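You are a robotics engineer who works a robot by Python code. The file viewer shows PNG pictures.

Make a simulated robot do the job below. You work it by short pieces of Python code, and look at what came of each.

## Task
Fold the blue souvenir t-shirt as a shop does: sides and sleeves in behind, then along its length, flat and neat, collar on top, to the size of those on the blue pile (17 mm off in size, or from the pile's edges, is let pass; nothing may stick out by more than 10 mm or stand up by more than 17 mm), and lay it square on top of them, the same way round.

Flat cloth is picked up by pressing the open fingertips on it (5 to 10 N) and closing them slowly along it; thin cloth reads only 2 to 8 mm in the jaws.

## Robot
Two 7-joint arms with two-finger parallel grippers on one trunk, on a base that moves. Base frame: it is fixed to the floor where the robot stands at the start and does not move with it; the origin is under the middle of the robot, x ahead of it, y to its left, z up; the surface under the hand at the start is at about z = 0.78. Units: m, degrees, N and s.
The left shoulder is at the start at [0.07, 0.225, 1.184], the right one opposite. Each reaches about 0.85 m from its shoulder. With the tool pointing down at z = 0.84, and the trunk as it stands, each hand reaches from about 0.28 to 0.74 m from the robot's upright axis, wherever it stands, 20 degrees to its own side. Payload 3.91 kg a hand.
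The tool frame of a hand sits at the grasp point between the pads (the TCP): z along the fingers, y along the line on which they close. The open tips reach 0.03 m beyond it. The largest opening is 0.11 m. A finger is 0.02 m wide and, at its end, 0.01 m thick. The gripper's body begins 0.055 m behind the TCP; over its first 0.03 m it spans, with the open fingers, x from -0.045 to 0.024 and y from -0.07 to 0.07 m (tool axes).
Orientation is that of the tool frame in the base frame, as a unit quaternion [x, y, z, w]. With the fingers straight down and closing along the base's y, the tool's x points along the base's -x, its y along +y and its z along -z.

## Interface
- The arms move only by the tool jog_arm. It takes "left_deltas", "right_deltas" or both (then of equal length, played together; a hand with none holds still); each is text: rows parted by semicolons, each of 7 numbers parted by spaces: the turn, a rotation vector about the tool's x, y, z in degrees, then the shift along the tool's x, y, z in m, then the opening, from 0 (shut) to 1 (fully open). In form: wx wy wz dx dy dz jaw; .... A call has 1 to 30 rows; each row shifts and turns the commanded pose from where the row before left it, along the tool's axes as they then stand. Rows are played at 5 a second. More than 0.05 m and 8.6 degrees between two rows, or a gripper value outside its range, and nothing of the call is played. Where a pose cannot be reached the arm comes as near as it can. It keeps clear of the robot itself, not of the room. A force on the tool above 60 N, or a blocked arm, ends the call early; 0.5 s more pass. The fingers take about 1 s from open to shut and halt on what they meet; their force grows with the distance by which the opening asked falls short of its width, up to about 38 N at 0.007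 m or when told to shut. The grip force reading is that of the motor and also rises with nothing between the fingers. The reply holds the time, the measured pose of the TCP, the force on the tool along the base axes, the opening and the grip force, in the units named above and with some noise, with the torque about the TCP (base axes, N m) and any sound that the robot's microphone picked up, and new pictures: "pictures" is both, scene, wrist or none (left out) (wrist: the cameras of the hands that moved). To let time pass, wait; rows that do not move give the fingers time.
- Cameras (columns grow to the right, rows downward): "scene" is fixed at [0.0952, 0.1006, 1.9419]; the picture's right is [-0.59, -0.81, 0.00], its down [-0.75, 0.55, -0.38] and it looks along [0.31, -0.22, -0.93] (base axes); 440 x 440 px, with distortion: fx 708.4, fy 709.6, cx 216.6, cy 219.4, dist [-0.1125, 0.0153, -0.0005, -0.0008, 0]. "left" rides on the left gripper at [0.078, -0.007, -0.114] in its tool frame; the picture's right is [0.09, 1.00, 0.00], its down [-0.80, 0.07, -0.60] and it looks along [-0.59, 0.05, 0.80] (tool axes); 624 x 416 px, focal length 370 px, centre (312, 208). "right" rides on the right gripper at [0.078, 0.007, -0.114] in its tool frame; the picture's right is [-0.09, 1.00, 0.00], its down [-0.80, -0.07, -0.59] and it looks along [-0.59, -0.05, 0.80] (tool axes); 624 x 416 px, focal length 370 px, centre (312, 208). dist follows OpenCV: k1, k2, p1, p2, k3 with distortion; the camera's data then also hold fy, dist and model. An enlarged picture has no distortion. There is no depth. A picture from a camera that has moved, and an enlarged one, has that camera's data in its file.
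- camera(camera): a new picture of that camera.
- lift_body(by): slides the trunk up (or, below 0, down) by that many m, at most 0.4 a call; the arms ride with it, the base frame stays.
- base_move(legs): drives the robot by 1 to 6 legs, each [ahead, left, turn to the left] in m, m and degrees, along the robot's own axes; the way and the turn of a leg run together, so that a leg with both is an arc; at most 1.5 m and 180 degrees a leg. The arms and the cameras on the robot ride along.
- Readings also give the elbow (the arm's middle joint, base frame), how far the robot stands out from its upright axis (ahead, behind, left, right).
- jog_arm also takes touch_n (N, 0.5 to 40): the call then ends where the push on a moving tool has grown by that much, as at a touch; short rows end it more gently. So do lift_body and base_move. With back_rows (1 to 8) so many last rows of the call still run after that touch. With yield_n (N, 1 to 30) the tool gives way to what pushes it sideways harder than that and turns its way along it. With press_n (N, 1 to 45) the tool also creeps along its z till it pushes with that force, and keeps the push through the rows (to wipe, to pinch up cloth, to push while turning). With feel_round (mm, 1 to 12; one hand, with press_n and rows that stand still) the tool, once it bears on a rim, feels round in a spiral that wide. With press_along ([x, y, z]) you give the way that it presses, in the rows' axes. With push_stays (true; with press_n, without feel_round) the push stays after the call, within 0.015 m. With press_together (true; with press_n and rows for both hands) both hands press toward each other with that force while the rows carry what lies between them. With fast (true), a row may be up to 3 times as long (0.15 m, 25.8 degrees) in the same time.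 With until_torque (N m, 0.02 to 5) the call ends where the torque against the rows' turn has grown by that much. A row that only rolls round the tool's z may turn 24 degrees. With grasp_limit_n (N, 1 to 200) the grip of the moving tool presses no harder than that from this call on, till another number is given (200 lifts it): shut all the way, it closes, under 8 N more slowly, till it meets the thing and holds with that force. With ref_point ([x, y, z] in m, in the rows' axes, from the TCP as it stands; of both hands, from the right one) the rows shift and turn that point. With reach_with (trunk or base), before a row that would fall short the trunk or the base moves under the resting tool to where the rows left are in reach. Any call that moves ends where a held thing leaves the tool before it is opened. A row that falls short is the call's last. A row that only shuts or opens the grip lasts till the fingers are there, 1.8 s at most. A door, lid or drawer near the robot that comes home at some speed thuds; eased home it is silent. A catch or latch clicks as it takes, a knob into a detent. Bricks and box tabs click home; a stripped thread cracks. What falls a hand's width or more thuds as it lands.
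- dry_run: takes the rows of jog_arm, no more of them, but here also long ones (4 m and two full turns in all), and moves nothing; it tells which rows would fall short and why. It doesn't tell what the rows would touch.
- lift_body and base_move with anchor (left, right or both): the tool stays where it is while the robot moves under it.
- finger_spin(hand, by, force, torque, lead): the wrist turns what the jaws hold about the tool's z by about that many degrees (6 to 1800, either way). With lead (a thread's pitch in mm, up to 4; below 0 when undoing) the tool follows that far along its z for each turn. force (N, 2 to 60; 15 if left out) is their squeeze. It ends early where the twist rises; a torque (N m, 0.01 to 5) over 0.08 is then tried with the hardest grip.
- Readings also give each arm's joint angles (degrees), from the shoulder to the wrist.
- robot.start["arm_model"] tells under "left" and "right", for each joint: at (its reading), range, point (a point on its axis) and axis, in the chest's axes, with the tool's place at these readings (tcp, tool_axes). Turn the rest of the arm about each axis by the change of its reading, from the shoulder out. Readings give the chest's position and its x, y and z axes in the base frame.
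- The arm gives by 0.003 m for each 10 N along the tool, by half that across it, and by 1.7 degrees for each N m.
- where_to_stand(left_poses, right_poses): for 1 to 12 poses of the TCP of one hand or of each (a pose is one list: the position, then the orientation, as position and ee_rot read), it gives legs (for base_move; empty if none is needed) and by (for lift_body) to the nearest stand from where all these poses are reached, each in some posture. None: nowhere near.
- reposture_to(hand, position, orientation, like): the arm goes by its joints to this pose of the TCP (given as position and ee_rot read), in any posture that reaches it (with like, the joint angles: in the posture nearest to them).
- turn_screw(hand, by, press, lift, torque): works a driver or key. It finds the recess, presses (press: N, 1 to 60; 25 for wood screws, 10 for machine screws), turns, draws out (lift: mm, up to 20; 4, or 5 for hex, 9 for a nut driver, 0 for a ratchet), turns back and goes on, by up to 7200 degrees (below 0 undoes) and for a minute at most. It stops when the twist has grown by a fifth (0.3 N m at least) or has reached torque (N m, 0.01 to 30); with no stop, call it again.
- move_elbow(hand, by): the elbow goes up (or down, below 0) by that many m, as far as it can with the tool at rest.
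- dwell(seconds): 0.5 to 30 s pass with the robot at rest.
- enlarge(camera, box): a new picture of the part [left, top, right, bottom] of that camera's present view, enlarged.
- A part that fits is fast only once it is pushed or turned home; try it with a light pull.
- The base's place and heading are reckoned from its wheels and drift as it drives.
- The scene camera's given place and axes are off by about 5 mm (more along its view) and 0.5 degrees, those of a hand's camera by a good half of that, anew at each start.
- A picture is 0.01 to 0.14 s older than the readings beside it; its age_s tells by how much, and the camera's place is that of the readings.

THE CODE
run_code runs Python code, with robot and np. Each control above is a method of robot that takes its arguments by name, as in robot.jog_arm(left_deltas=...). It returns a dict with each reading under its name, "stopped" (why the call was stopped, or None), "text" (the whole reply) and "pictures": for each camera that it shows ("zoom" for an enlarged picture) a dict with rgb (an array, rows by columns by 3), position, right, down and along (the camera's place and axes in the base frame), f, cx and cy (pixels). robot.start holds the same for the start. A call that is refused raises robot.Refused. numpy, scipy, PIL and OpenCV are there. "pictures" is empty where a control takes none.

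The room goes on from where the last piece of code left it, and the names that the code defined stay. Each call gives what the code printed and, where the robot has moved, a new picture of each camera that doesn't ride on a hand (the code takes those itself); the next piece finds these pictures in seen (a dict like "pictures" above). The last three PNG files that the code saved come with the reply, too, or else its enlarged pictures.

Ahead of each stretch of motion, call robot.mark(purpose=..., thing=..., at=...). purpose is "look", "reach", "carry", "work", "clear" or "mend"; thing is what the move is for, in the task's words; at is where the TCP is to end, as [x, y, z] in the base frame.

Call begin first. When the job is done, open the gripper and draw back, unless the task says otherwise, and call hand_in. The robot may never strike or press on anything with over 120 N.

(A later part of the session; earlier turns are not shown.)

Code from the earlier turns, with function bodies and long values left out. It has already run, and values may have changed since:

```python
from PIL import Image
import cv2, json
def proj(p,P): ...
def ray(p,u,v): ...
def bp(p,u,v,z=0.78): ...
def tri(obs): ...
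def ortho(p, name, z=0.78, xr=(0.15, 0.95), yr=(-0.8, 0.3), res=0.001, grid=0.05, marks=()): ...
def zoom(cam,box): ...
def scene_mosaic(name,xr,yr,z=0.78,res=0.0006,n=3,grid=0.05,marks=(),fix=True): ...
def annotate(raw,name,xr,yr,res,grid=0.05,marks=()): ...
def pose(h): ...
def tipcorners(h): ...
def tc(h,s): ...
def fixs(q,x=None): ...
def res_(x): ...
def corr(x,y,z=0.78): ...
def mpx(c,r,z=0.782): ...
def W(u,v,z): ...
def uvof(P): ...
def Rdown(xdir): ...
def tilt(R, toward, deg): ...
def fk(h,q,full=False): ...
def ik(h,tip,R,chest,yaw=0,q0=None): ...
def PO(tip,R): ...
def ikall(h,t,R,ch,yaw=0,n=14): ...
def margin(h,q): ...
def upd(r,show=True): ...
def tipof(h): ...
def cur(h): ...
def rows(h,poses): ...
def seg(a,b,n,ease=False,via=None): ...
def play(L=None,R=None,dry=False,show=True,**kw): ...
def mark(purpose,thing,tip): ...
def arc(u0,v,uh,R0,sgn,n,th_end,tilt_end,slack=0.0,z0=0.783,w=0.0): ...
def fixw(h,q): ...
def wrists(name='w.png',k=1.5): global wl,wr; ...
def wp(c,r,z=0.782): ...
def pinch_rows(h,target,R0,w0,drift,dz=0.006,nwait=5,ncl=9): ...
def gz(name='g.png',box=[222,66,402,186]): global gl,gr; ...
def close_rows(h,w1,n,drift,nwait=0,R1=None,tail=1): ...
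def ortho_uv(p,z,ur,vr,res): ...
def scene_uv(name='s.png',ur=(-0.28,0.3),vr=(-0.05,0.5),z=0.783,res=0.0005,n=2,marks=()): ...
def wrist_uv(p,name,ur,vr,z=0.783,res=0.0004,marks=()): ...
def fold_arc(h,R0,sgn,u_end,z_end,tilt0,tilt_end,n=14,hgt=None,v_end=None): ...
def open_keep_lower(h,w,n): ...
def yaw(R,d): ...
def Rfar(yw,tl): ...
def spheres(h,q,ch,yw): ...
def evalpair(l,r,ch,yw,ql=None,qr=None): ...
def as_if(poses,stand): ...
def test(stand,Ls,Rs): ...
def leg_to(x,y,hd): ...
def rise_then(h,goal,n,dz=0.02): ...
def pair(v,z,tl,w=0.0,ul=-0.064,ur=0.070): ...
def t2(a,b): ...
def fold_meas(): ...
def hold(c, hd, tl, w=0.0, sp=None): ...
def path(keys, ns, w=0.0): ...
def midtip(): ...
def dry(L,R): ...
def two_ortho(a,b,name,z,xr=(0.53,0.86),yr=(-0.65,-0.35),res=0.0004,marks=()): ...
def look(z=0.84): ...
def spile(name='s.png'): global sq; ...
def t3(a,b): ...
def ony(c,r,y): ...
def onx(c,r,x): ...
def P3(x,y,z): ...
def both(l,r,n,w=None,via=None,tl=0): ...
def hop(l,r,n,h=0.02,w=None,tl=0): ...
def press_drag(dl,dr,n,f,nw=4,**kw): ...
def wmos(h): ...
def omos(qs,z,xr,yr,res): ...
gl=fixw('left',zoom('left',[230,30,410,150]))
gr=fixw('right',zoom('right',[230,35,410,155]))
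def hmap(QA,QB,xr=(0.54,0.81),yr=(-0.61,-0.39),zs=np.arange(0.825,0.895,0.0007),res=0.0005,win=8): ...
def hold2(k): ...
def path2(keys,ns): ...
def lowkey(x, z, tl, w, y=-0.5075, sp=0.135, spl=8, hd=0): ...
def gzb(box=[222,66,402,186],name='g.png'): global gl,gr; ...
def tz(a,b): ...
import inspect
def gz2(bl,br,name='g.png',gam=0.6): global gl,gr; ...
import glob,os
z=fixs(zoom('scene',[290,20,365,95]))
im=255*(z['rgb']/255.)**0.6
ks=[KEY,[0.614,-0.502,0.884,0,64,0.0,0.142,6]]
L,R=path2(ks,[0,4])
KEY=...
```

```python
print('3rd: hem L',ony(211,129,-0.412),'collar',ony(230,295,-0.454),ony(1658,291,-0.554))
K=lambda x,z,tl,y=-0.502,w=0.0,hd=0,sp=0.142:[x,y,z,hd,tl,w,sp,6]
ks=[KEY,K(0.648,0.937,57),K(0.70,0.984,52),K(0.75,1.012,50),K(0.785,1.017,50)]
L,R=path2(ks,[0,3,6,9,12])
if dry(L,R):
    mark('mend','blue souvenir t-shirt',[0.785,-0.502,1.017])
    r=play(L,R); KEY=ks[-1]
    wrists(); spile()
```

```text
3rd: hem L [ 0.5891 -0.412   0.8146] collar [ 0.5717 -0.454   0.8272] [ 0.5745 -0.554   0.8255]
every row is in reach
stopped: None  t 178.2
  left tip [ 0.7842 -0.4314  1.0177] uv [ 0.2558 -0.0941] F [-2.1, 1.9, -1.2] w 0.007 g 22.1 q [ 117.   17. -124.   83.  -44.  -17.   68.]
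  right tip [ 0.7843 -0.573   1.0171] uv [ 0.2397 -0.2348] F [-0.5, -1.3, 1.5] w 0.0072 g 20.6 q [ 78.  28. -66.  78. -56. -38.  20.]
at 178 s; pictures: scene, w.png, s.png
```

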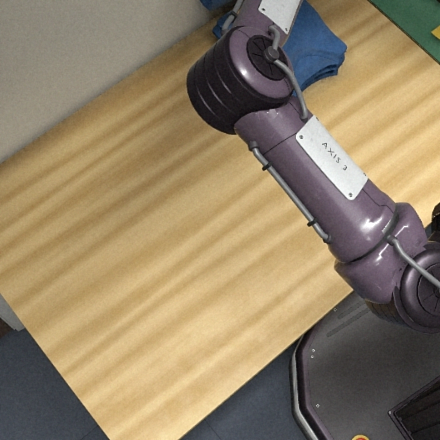

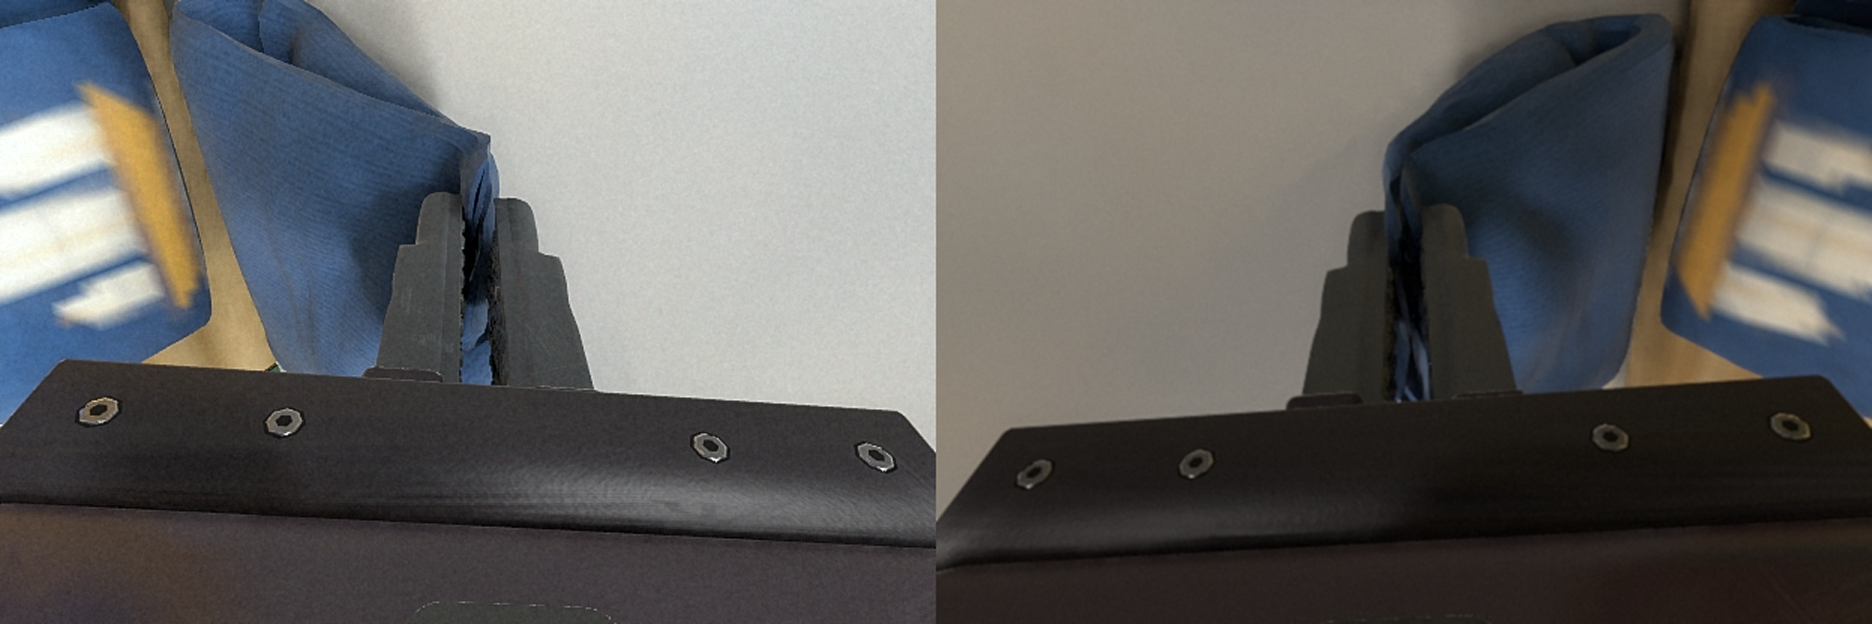

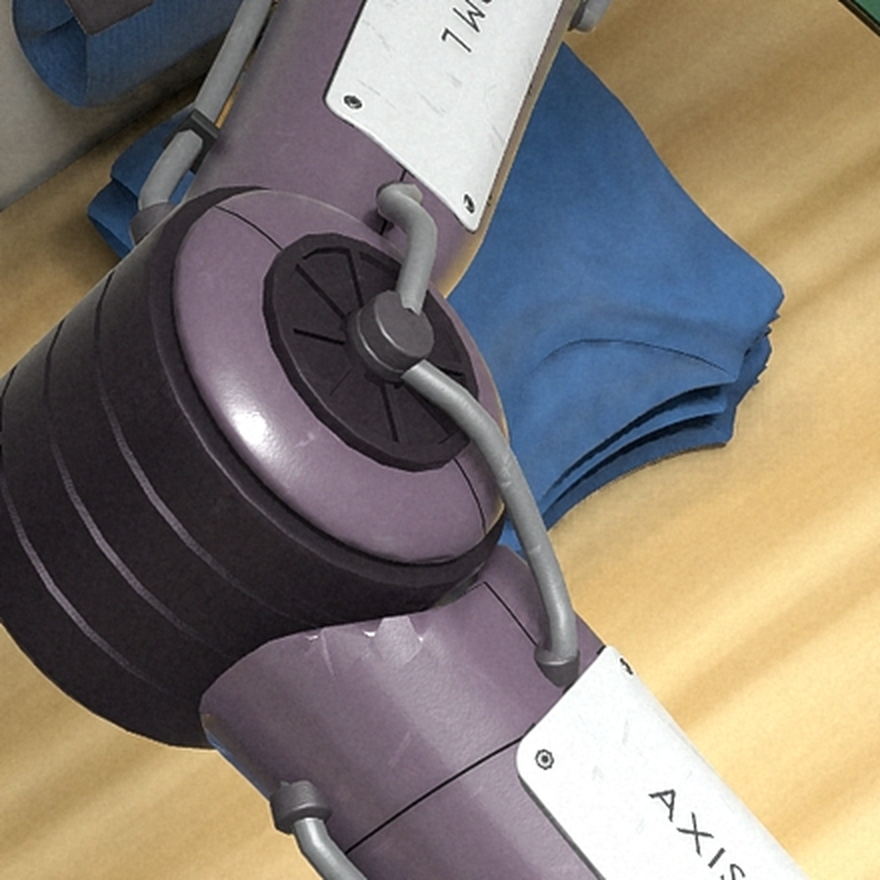

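```python
wrists()
def plane(p,pts):
    ds=[ray(p,(c%936)/1.5,r/1.5) for c,r in pts]; n=np.cross(ds[0],ds[1]); return n/np.linalg.norm(n),p['position']
for a,b in (((175,10),(1615,385)),((280,372),(1668,20)),((211,320),(1757,18)),((127,3),(1660,325)),((78,86),(1708,316)),((187,308),(1770,86))):
    print(a,b,t3(a,b))
print('loop L',ony(175,10,-0.412),ony(262,5,-0.412),'R',ony(1668,20,-0.592),ony(1630,15,-0.592),ony(1550,25,-0.592),ony(1640,32,-0.592))
for zz in (0.85,0.87,0.89): print(zz,bp(sq,80/2,106/2,zz),bp(sq,15/2,30/2,zz))
```

```text
(175, 10) (1615, 385) (array([ 0.7756, -0.4024,  0.885 ]), [array([-1.3,  0.1]), array([-0.7, -0.1])])
(280, 372) (1668, 20) (array([ 0.7866, -0.6001,  0.8886]), [array([ 1.5, -0.4]), array([2.6, 0.1])])
(211, 320) (1757, 18) (array([ 0.778 , -0.5887,  0.8332]), [array([ 1.2, -0.4]), array([2. , 0.1])])
(127, 3) (1660, 325) (array([ 0.781 , -0.4122,  0.833 ]), [array([-1.6,  0.1]), array([-1. , -0.2])])
(78, 86) (1708, 316) (array([ 0.7538, -0.4387,  0.8358]), [array([ 2.6, -0.3]), array([1.8, 0.6])])
(187, 308) (1770, 86) (array([ 0.7637, -0.5663,  0.839 ]), [array([ 0., -0.]), array([0., 0.])])
loop L [ 0.7922 -0.412   0.8518] [ 0.8257 -0.412   0.8625] R [ 0.801  -0.592   0.8636] [ 0.8172 -0.592   0.8653] [ 0.8368 -0.592   0.893 ] [ 0.8018 -0.592   0.882 ]
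0.85 [ 0.79792339 -0.4147563   0.85      ] [ 0.84051694 -0.4156951   0.85      ]
0.87 [ 0.7849925  -0.40537495  0.87      ] [ 0.82680675 -0.40629658  0.87      ]
0.89 [ 0.77206161 -0.39599361  0.89      ] [ 0.81309656 -0.39689806  0.89      ]
at 178 s; pictures: w.png
```

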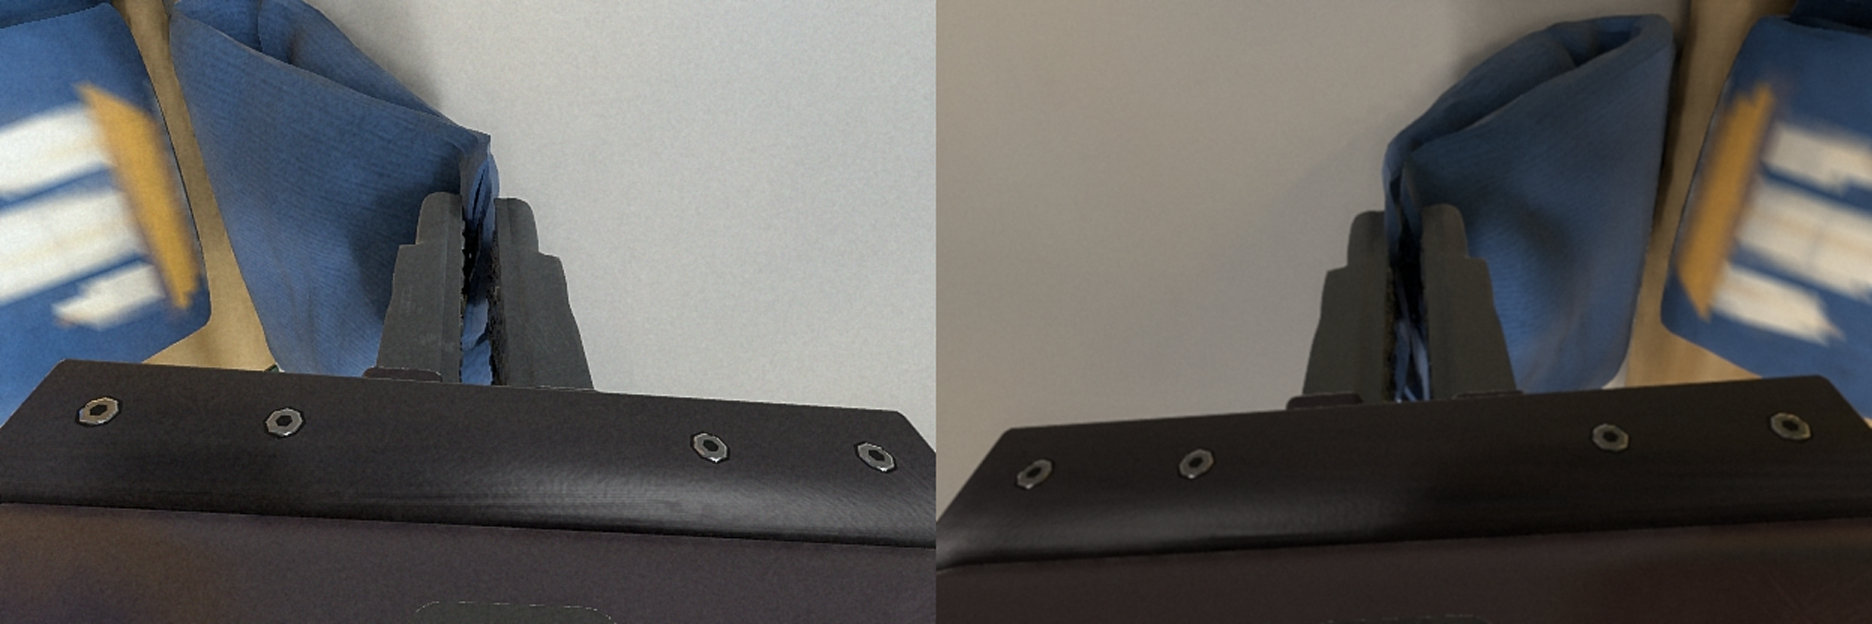

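```python
A=fixw('left',zoom('left',[0,0,390,260])); B=fixw('right',zoom('right',[234,5,624,265]))
def projv(p,P):
    d=P-np.array(p['position']); zc=d@np.array(p['along'])
    return (p['cx']+p['f']*(d@np.array(p['right']))/zc).astype(np.float32),(p['cy']+p['f']*(d@np.array(p['down']))/zc).astype(np.float32)
def vort(p,x,yr=(-0.62,-0.385),zr=(0.83,1.0),res=0.0004):
    yy,zz=np.meshgrid(np.arange(yr[1],yr[0],-res),np.arange(zr[1],zr[0],-res)); P=np.stack([np.full_like(yy,x),yy,zz],-1)
    u,v=projv(p,P); return cv2.remap(p['rgb'],u,v,cv2.INTER_LINEAR)
ims=[np.vstack([vort(A,x),vort(B,x)]) for x in (0.776,0.786,0.796)]
im=np.hstack(ims); Image.fromarray((255*(im/255.)**0.55).astype(np.uint8)).save('v.png')
print('mast tips',wp(58,322,0.836),wp(1845,340,0.836),'far edge mid',wp(180,160,0.833),wp(1690,180,0.833))
```

```text
mast tips [ 0.70629755 -0.54103797  0.836     ] [ 0.69569558 -0.46208579  0.836     ] far edge mid [ 0.78534957 -0.48368786  0.833     ] [ 0.78710575 -0.51127482  0.833     ]
at 178 s; pictures: v.png
```

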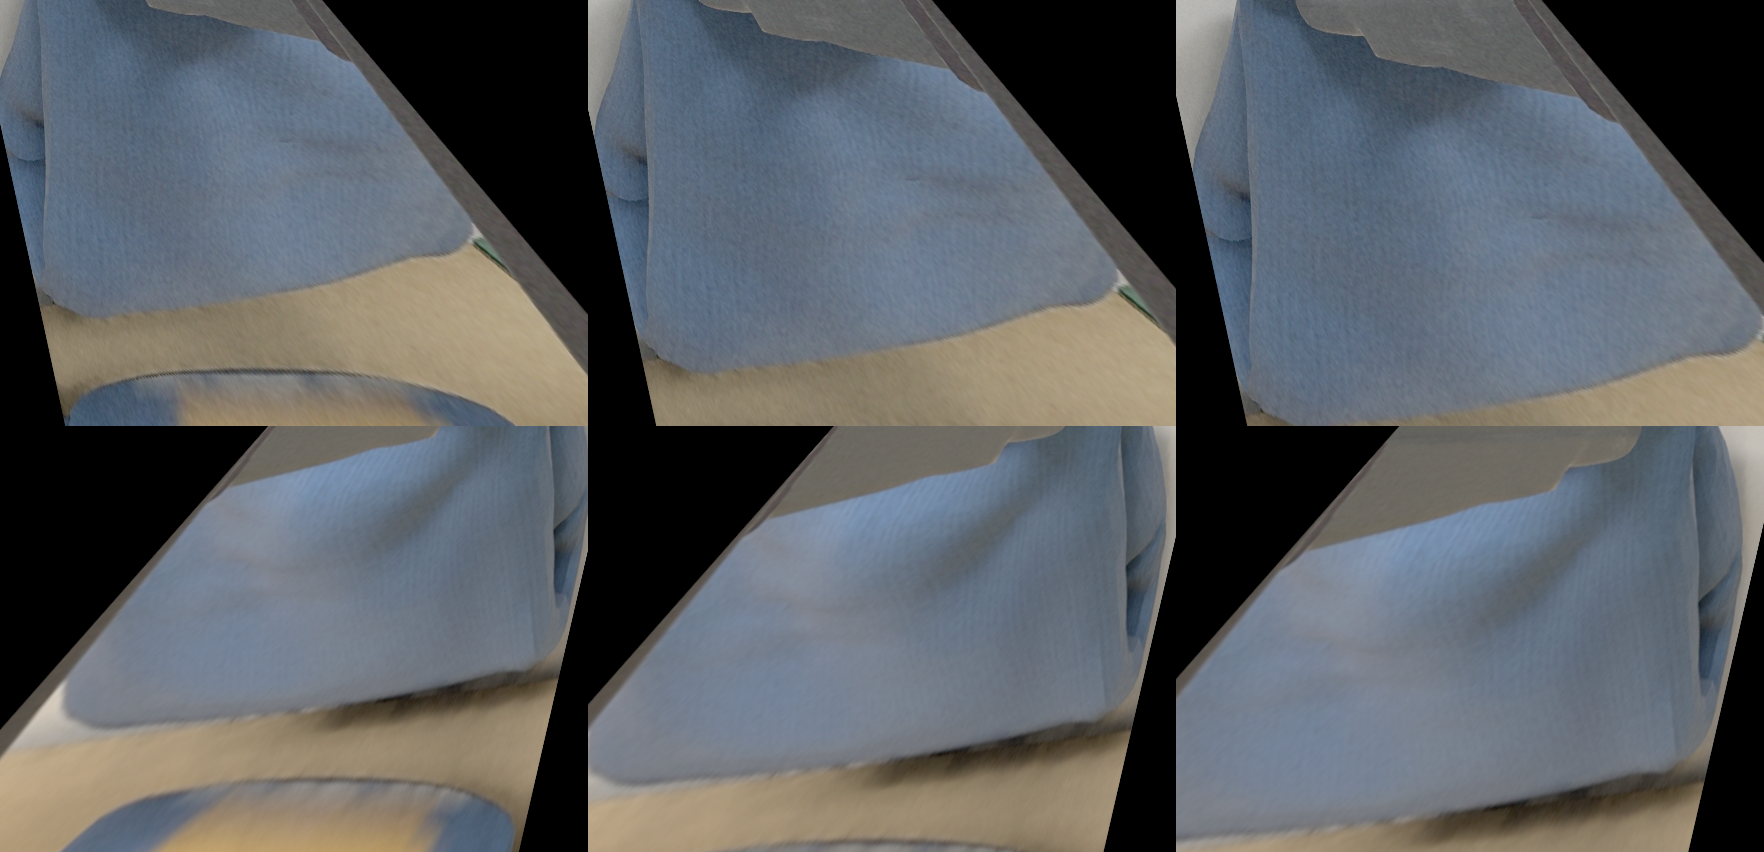

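```python
ks=[KEY,K(0.774,0.987,47),K(0.728,0.973,45),K(0.688,0.951,47),K(0.656,0.918,52),K(0.639,0.887,57),K(0.630,0.864,61)]
L,R=path2(ks,[0,3,7,11,15,18,21])
if dry(L,R):
    mark('carry','blue souvenir t-shirt',[0.630,-0.502,0.864])
    r=play(L,R); KEY=ks[-1]
    wrists(); spile(); gz2([90,0,450,240],[190,0,550,240],'g.png')
```

```text
every row is in reach
stopped: None  t 183.1
  left tip [ 0.6298 -0.4312  0.8645] uv [ 0.1024 -0.0762] F [-0.7, 0.2, -0.8] w 0.0069 g 21.6 q [ 102.   16. -131.  109.  -44.  -62.   85.]
  right tip [ 0.6306 -0.574   0.8635] uv [ 0.0868 -0.2181] F [0.6, -0.9, 2.5] w 0.0072 g 20.2 q [ 62.  48. -97. 112.   8. -54.  -5.]
at 183 s; pictures: scene, w.png, s.png, g.png
```

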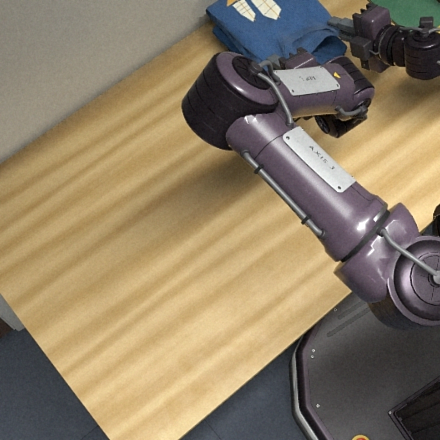

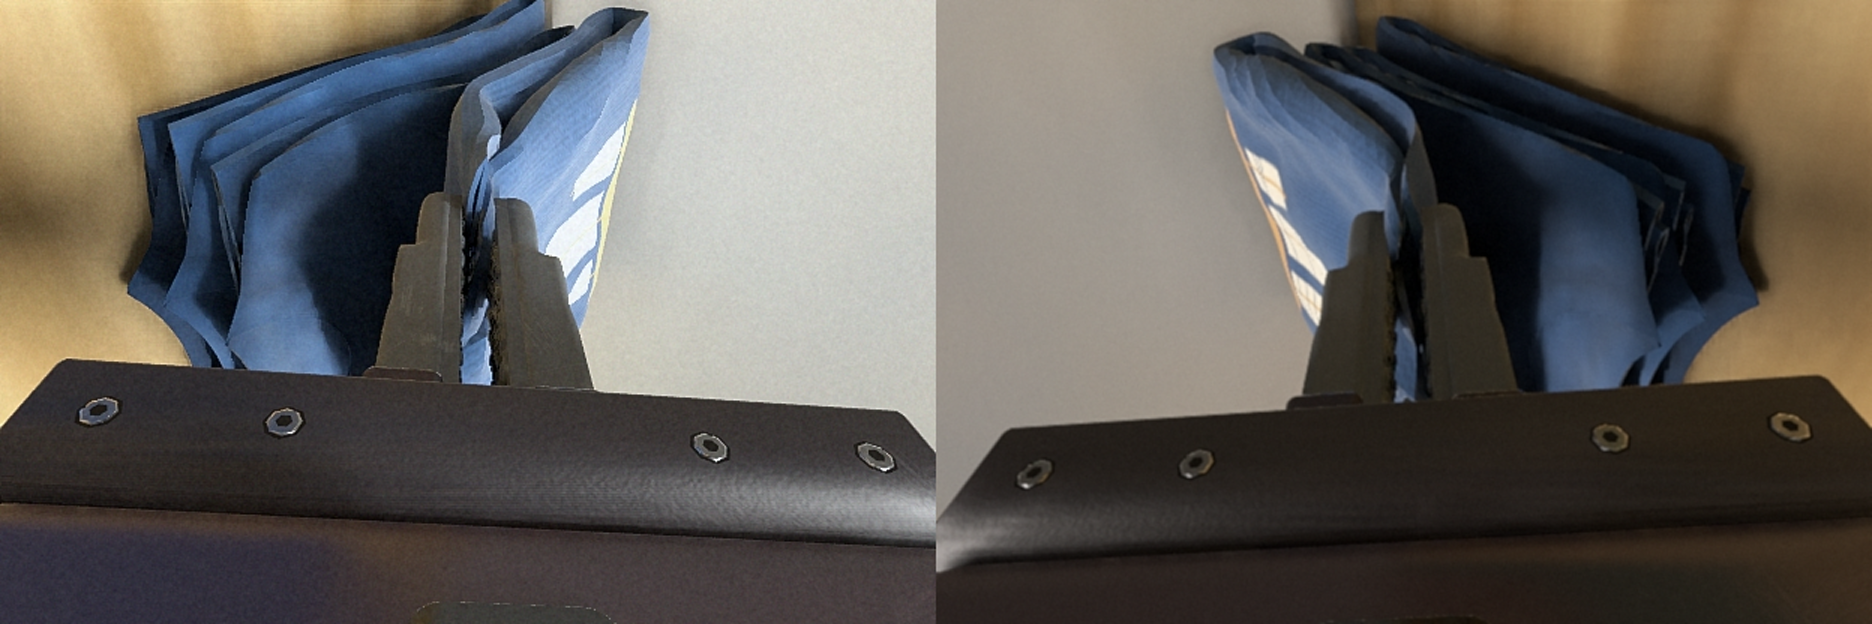

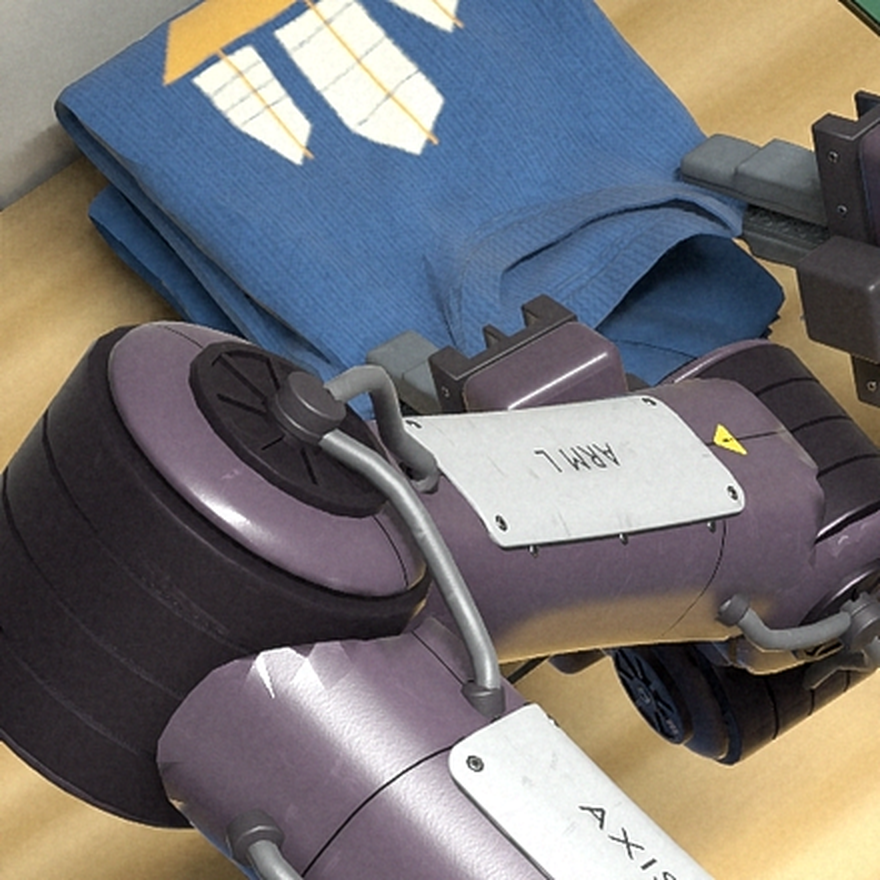

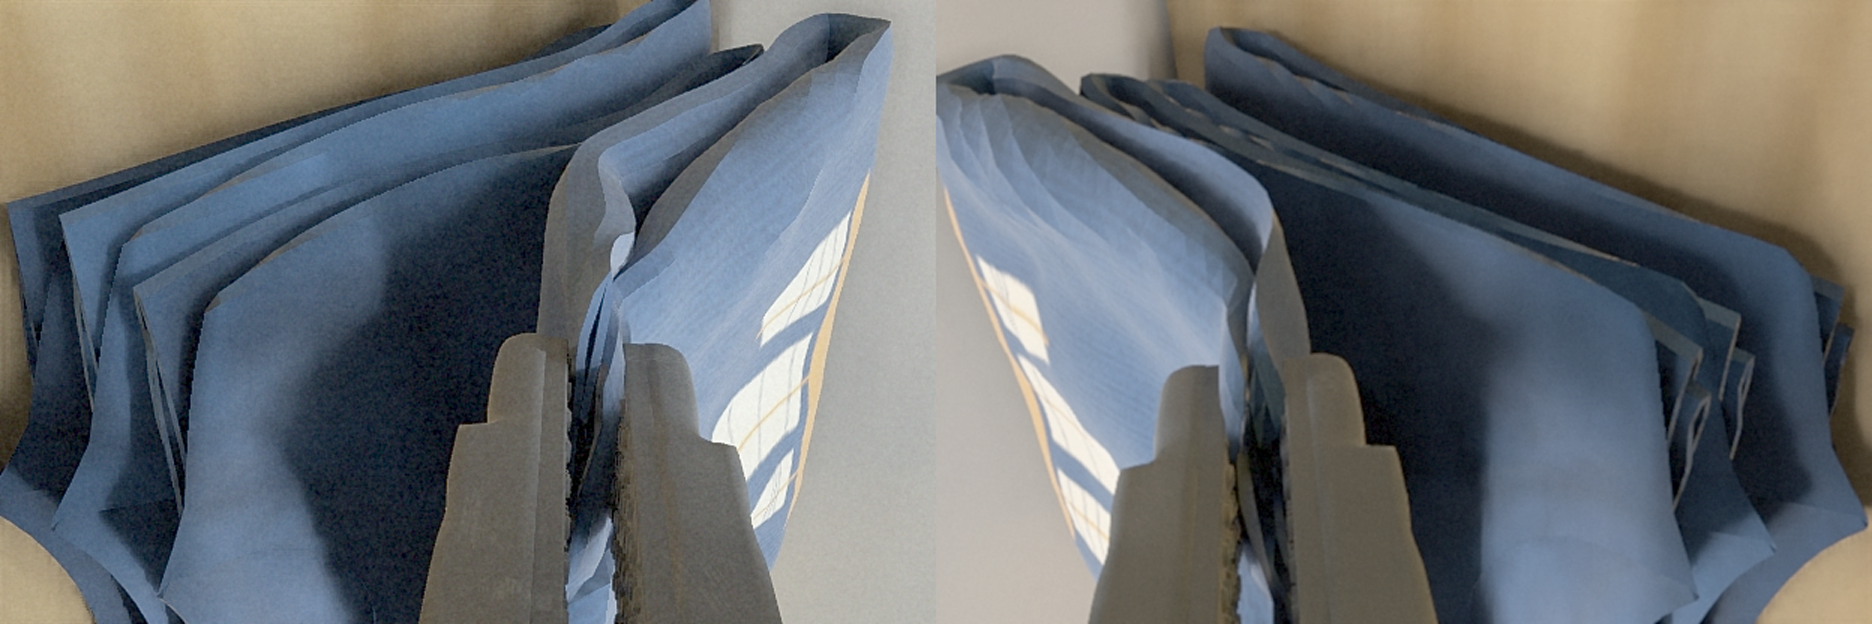

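```python
def ts(a,s):
    p=wl if a[0]<936 else wr
    Xx,e=tri([(p,(a[0]%936)/1.5,a[1]/1.5),(sq,s[0]/2,s[1]/2)]); return np.round(Xx,4),e
print('fold L top',ts((647,12),(57,103)),' mid',ts((625,8),(55,108)))
print('mast1',ts((571,200),(312,158)))
print('hull L',ts((638,100),(164,84)))
print('pile bottom far L',ts((530,-2),(89,211)), bp(sq,89/2,211/2,0.79),bp(sq,89/2,211/2,0.81))
print('3rd collar',ony(226,345,-0.454),ony(1659,345,-0.554),'scene',ts((1659,345),(740,380)))
print('3rd shoulder R',ts((1630,180),(782,288)))
print('3rd hem L',ony(211,166,-0.412),' far L',ony(572,27,-0.411),onx(572,27,0.785),' far R',onx(1305,45,0.783))
print('my fold R',onx(1255,32,0.80),onx(1215,50,0.795), 'L',onx(615,8,0.80),onx(647,12,0.80))
print('collar tip R',bp(sq,740/2,236/2,0.872))
print('neck low',bp(sq,520/2,262/2,0.862))
import io
Image.open('s.png').crop((0,0,880,480)).save('s2.png')
```

```text
fold L top (array([ 0.796 , -0.403 ,  0.8624]), [array([-0. , -0.1]), array([-0.1, -0.2])])  mid (array([ 0.8022, -0.4056,  0.8505]), [array([0. , 1.3]), array([-1.1,  0.5])])
mast1 (array([ 0.7166, -0.4611,  0.8695]), [array([ 0.3, -1.9]), array([ 1.5, -0.5])])
hull L (array([ 0.7719, -0.4337,  0.8746]), [array([-0.,  0.]), array([-0.2, -0.1])])
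pile bottom far L (array([ 0.7825, -0.4064,  0.8093]), [array([0.3, 1.8]), array([-1.4,  0.9])]) [ 0.7944581  -0.41632496  0.79      ] [ 0.78226014 -0.40740455  0.81      ]
3rd collar [ 0.5694 -0.454   0.8252] [ 0.573  -0.554   0.8223] scene (array([ 0.5736, -0.5522,  0.8206]), [array([0.8, 0.3]), array([-0.3, -0.5])])
3rd shoulder R (array([ 0.5962, -0.5922,  0.8187]), [array([0.1, 0. ]), array([-0.2, -0.2])])
3rd hem L [ 0.5867 -0.412   0.8131]  far L [ 0.774  -0.411   0.8354] [ 0.785  -0.4139  0.8317]  far R [ 0.783 -0.586  0.834]
my fold R [ 0.8    -0.5922  0.8517] [ 0.795  -0.5902  0.8735] L [ 0.8    -0.4053  0.8461] [ 0.8    -0.4039  0.8615]
collar tip R [ 0.59813386 -0.56181179  0.872     ]
neck low [ 0.64100205 -0.49654827  0.862     ]
at 183 s; pictures: s2.png
```

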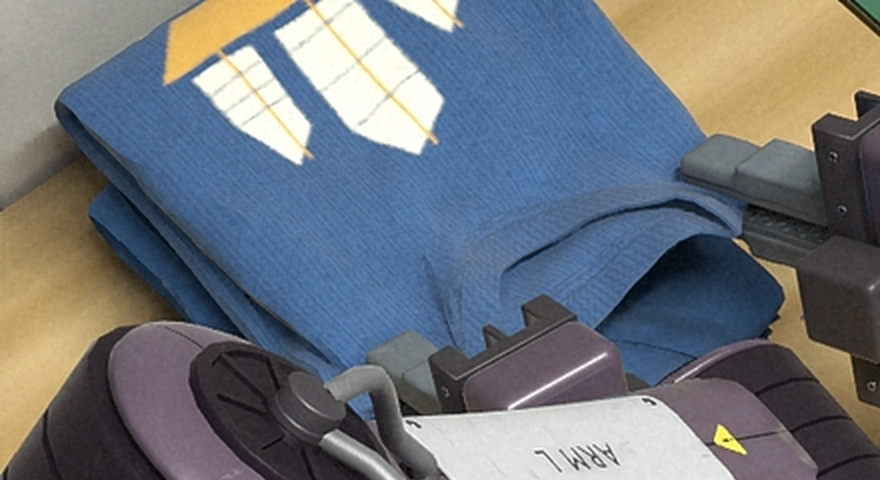

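```python
ks=[KEY,K(0.618,0.849,66)]
L,R=path2(ks,[0,4])
if dry(L,R):
    mark('carry','blue souvenir t-shirt',[0.618,-0.502,0.849])
    r=play(L,R); KEY=ks[-1]
    wrists(); spile()
```

```text
every row is in reach
stopped: None  t 184.5
  left tip [ 0.618  -0.4309  0.849 ] uv [ 0.0908 -0.0745] F [0.2, -0.5, -0.2] w 0.0069 g 21.3 q [  98.   13. -135.  108.  -40.  -71.   86.]
  right tip [ 0.6178 -0.5727  0.8495] uv [ 0.0743 -0.2153] F [0.4, -1.2, 3.5] w 0.0072 g 20.8 q [  64.   46. -110.  111.   32.  -53.  -17.]
at 185 s; pictures: scene, w.png, s.png
```

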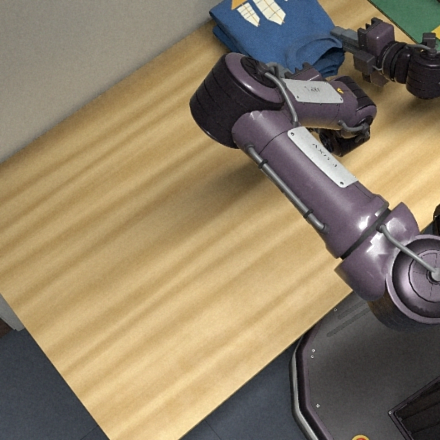

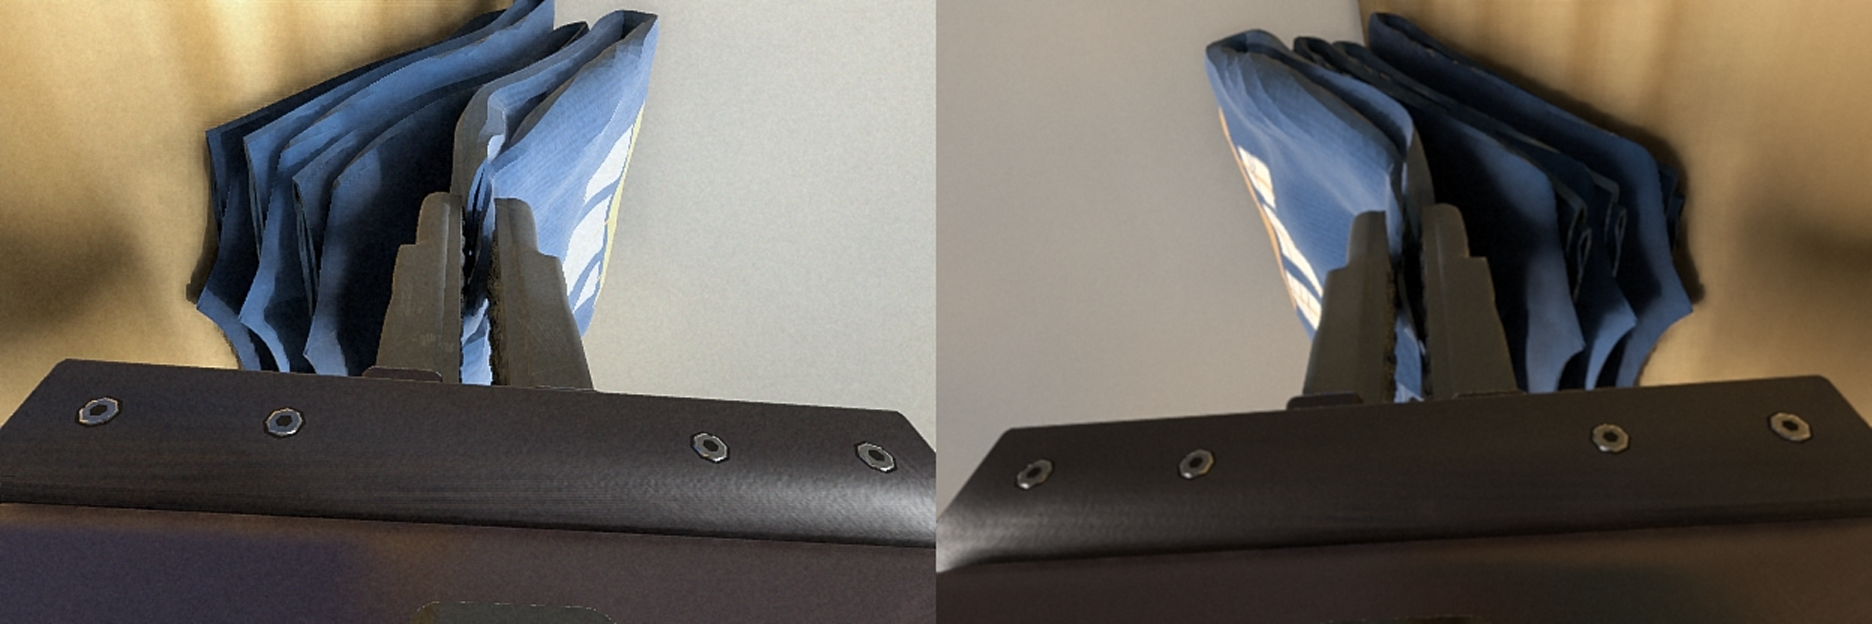

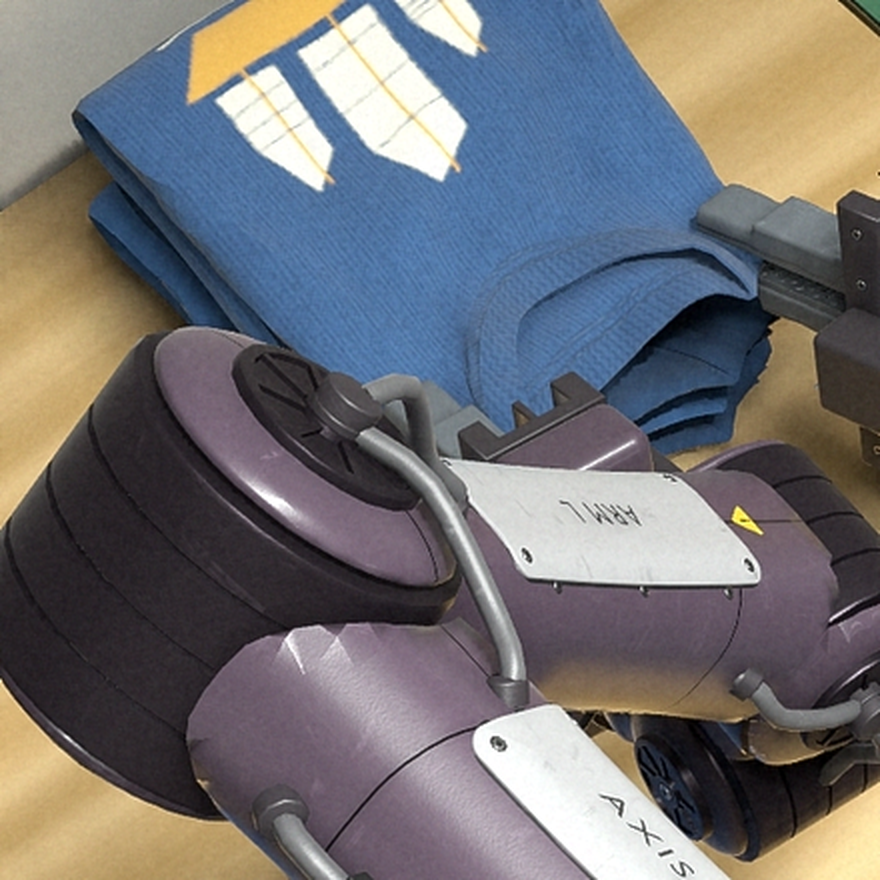

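```python
f1=ts((657,16),(76,110)); print('fold L top',f1,' mid',ts((630,11),(72,116)))
print('hull L',ts((646,103),(187,104)))
print('3rd collar R',ts((1585,347),(740,380)))
if 0.778<f1[0][0]<0.792:
    k2=dict(y=-0.502,sp=0.142,spl=6)
    ks=[K(0.618,0.849,66,w=0.007),lowkey(0.616,0.844,66,0.020,**k2),lowkey(0.612,0.843,66,0.028,**k2),lowkey(0.590,0.842,65,0.030,**k2),lowkey(0.560,0.843,62,0.030,**k2),lowkey(0.548,0.865,55,0.022,**k2)]
    L,R=path2(ks,[0,2,4,8,12,15])
    if dry(L,R):
        mark('clear','blue souvenir t-shirt',ks[-1][:3])
        r=play(L,R,grasp_limit_n=200); KEY=ks[-1]
        look(0.845); spile()
```

```text
fold L top (array([ 0.7867, -0.405 ,  0.8665]), [array([-0. , -0.3]), array([ 0. , -0.3])])  mid (array([ 0.7941, -0.4076,  0.8529]), [array([0., 1.]), array([-0.9,  0.4])])
hull L (array([ 0.7591, -0.4347,  0.8758]), [array([ 0. , -0.2]), array([ 0. , -0.2])])
3rd collar R (array([ 0.5734, -0.5522,  0.8205]), [array([0., 0.]), array([-0.2, -0.1])])
every row is in reach
stopped: None  t 190.8
  left tip [ 0.5548 -0.4306  0.8744] uv [ 0.028  -0.0669] F [-0.6, 0.9, -1.3] w 0.0219 g 0.1 q [  80.   29. -102.  119.  -72.  -71.   86.]
  right tip [ 0.5545 -0.573   0.8749] uv [ 0.0113 -0.2084] F [0.4, -0.9, 0.6] w 0.0217 g 0.1 q [ 58.  55. -92. 127.  -4. -62.   2.]
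at 191 s; pictures: scene, w.png, a.png, s.png
```

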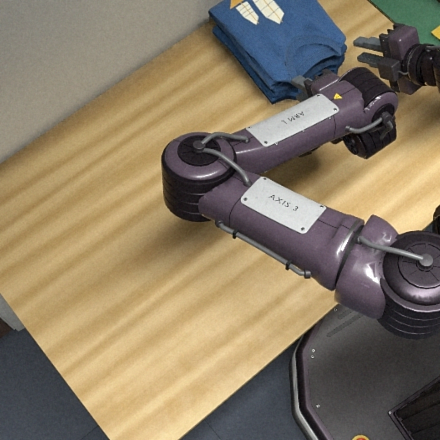

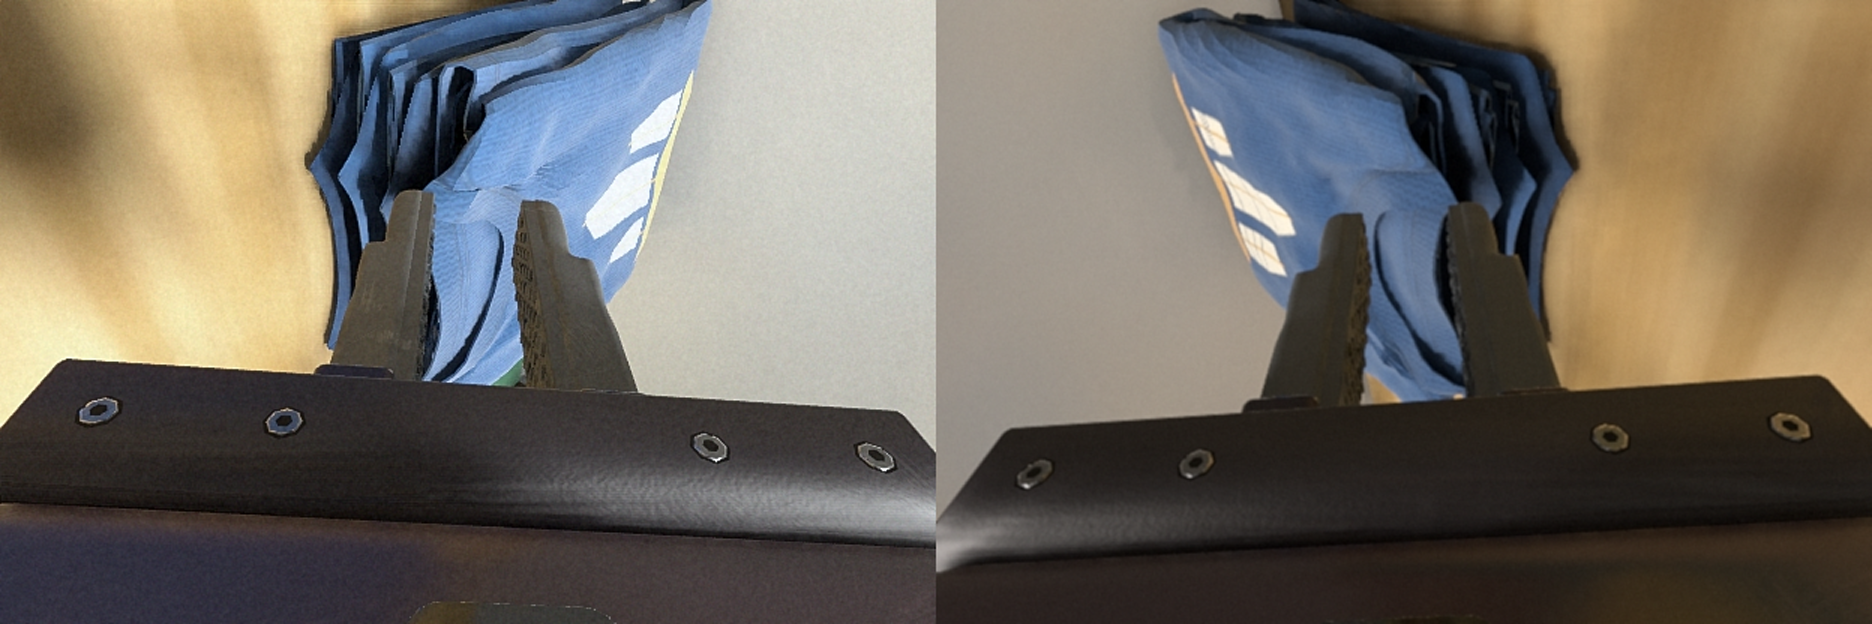

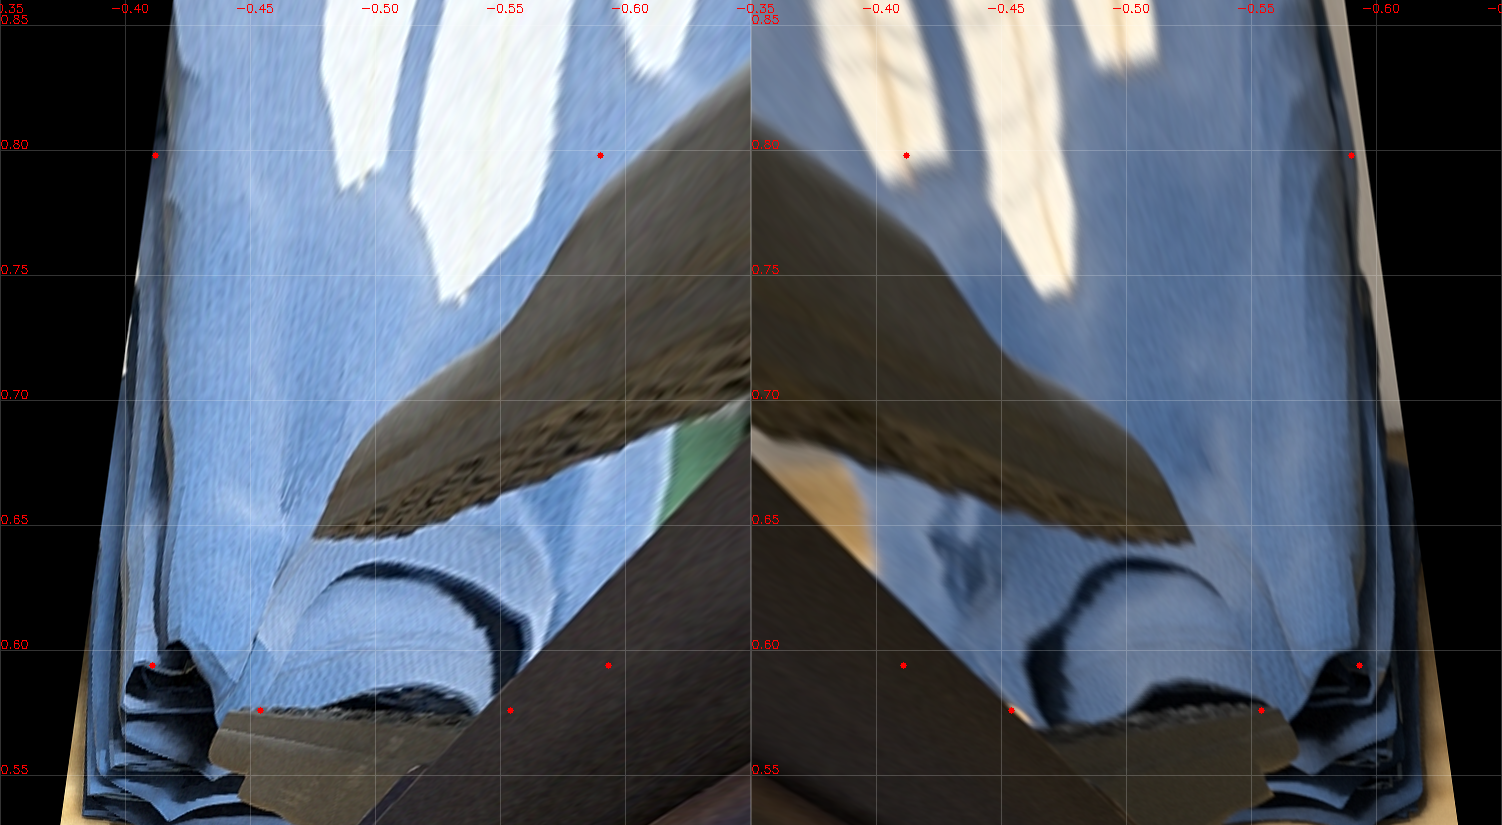

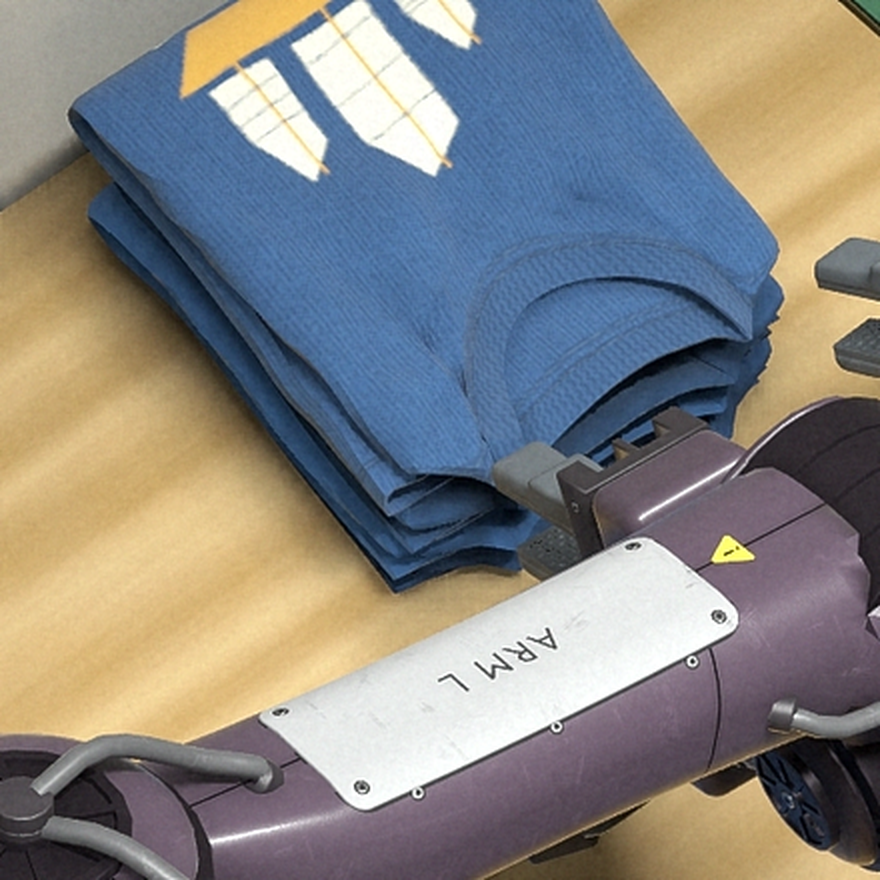

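```python
print('fold L top',ts((712,2),(71,107)))
print('hull L',ts((692,72),(181,98)))
print('hem L corner',ts((438,68),(390,512)),ts((470,68),(385,490)))
print('shoulder L',ts((485,105),(412,473)))
print('shoulder R',ts((1400,97),(779,245)))
print('collar R',ts((1452,200),(750,343)))
print('3rd hem L',ts((392,72),(408,553)),'1st',ts((335,39),(395,591)))
print('mast2',t3((586,226),(1294,228)),'mast1',t3((630,150),(1286,272)),'mast3',t3((612,258),(1229,152)))
gz2([200,0,500,200],[130,0,430,200],'g.png')
```

```text
fold L top (array([ 0.79  , -0.4058,  0.8649]), [array([ 0.1, -1.2]), array([ 0.8, -0.9])])
hull L (array([ 0.7639, -0.4354,  0.8736]), [array([0. , 0.2]), array([-0.3, -0. ])])
hem L corner (array([ 0.6035, -0.4112,  0.8234]), [array([0.1, 0.7]), array([-0.5,  0.1])]) (array([ 0.6062, -0.4091,  0.8356]), [array([0.3, 2. ]), array([-1.3,  0.7])])
shoulder L (array([ 0.6011, -0.4169,  0.8464]), [array([0.1, 0.8]), array([-0.6,  0.1])])
shoulder R (array([ 0.6024, -0.5908,  0.8423]), [array([3.3, 1.8]), array([ 0.1, -2.8])])
collar R (array([ 0.5791, -0.5577,  0.8377]), [array([5.2, 2.4]), array([-0.5, -4.4])])
3rd hem L (array([ 0.5911, -0.4119,  0.8121]), [array([-0.2, -1.2]), array([ 0.5, -0.6])]) 1st (array([ 0.5947, -0.4105,  0.7808]), [array([0.5, 1.3]), array([-0.8,  0.5])])
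mast2 (array([ 0.6908, -0.5032,  0.8631]), [array([-0.7, -0.2]), array([-0.8,  0.2])]) mast1 (array([ 0.7107, -0.4637,  0.8682]), [array([-0.9, -0.2]), array([-0.8,  0.2])]) mast3 (array([ 0.7258, -0.5392,  0.8742]), [array([0.4, 0.1]), array([ 0.4, -0.1])])
at 191 s; pictures: g.png
```

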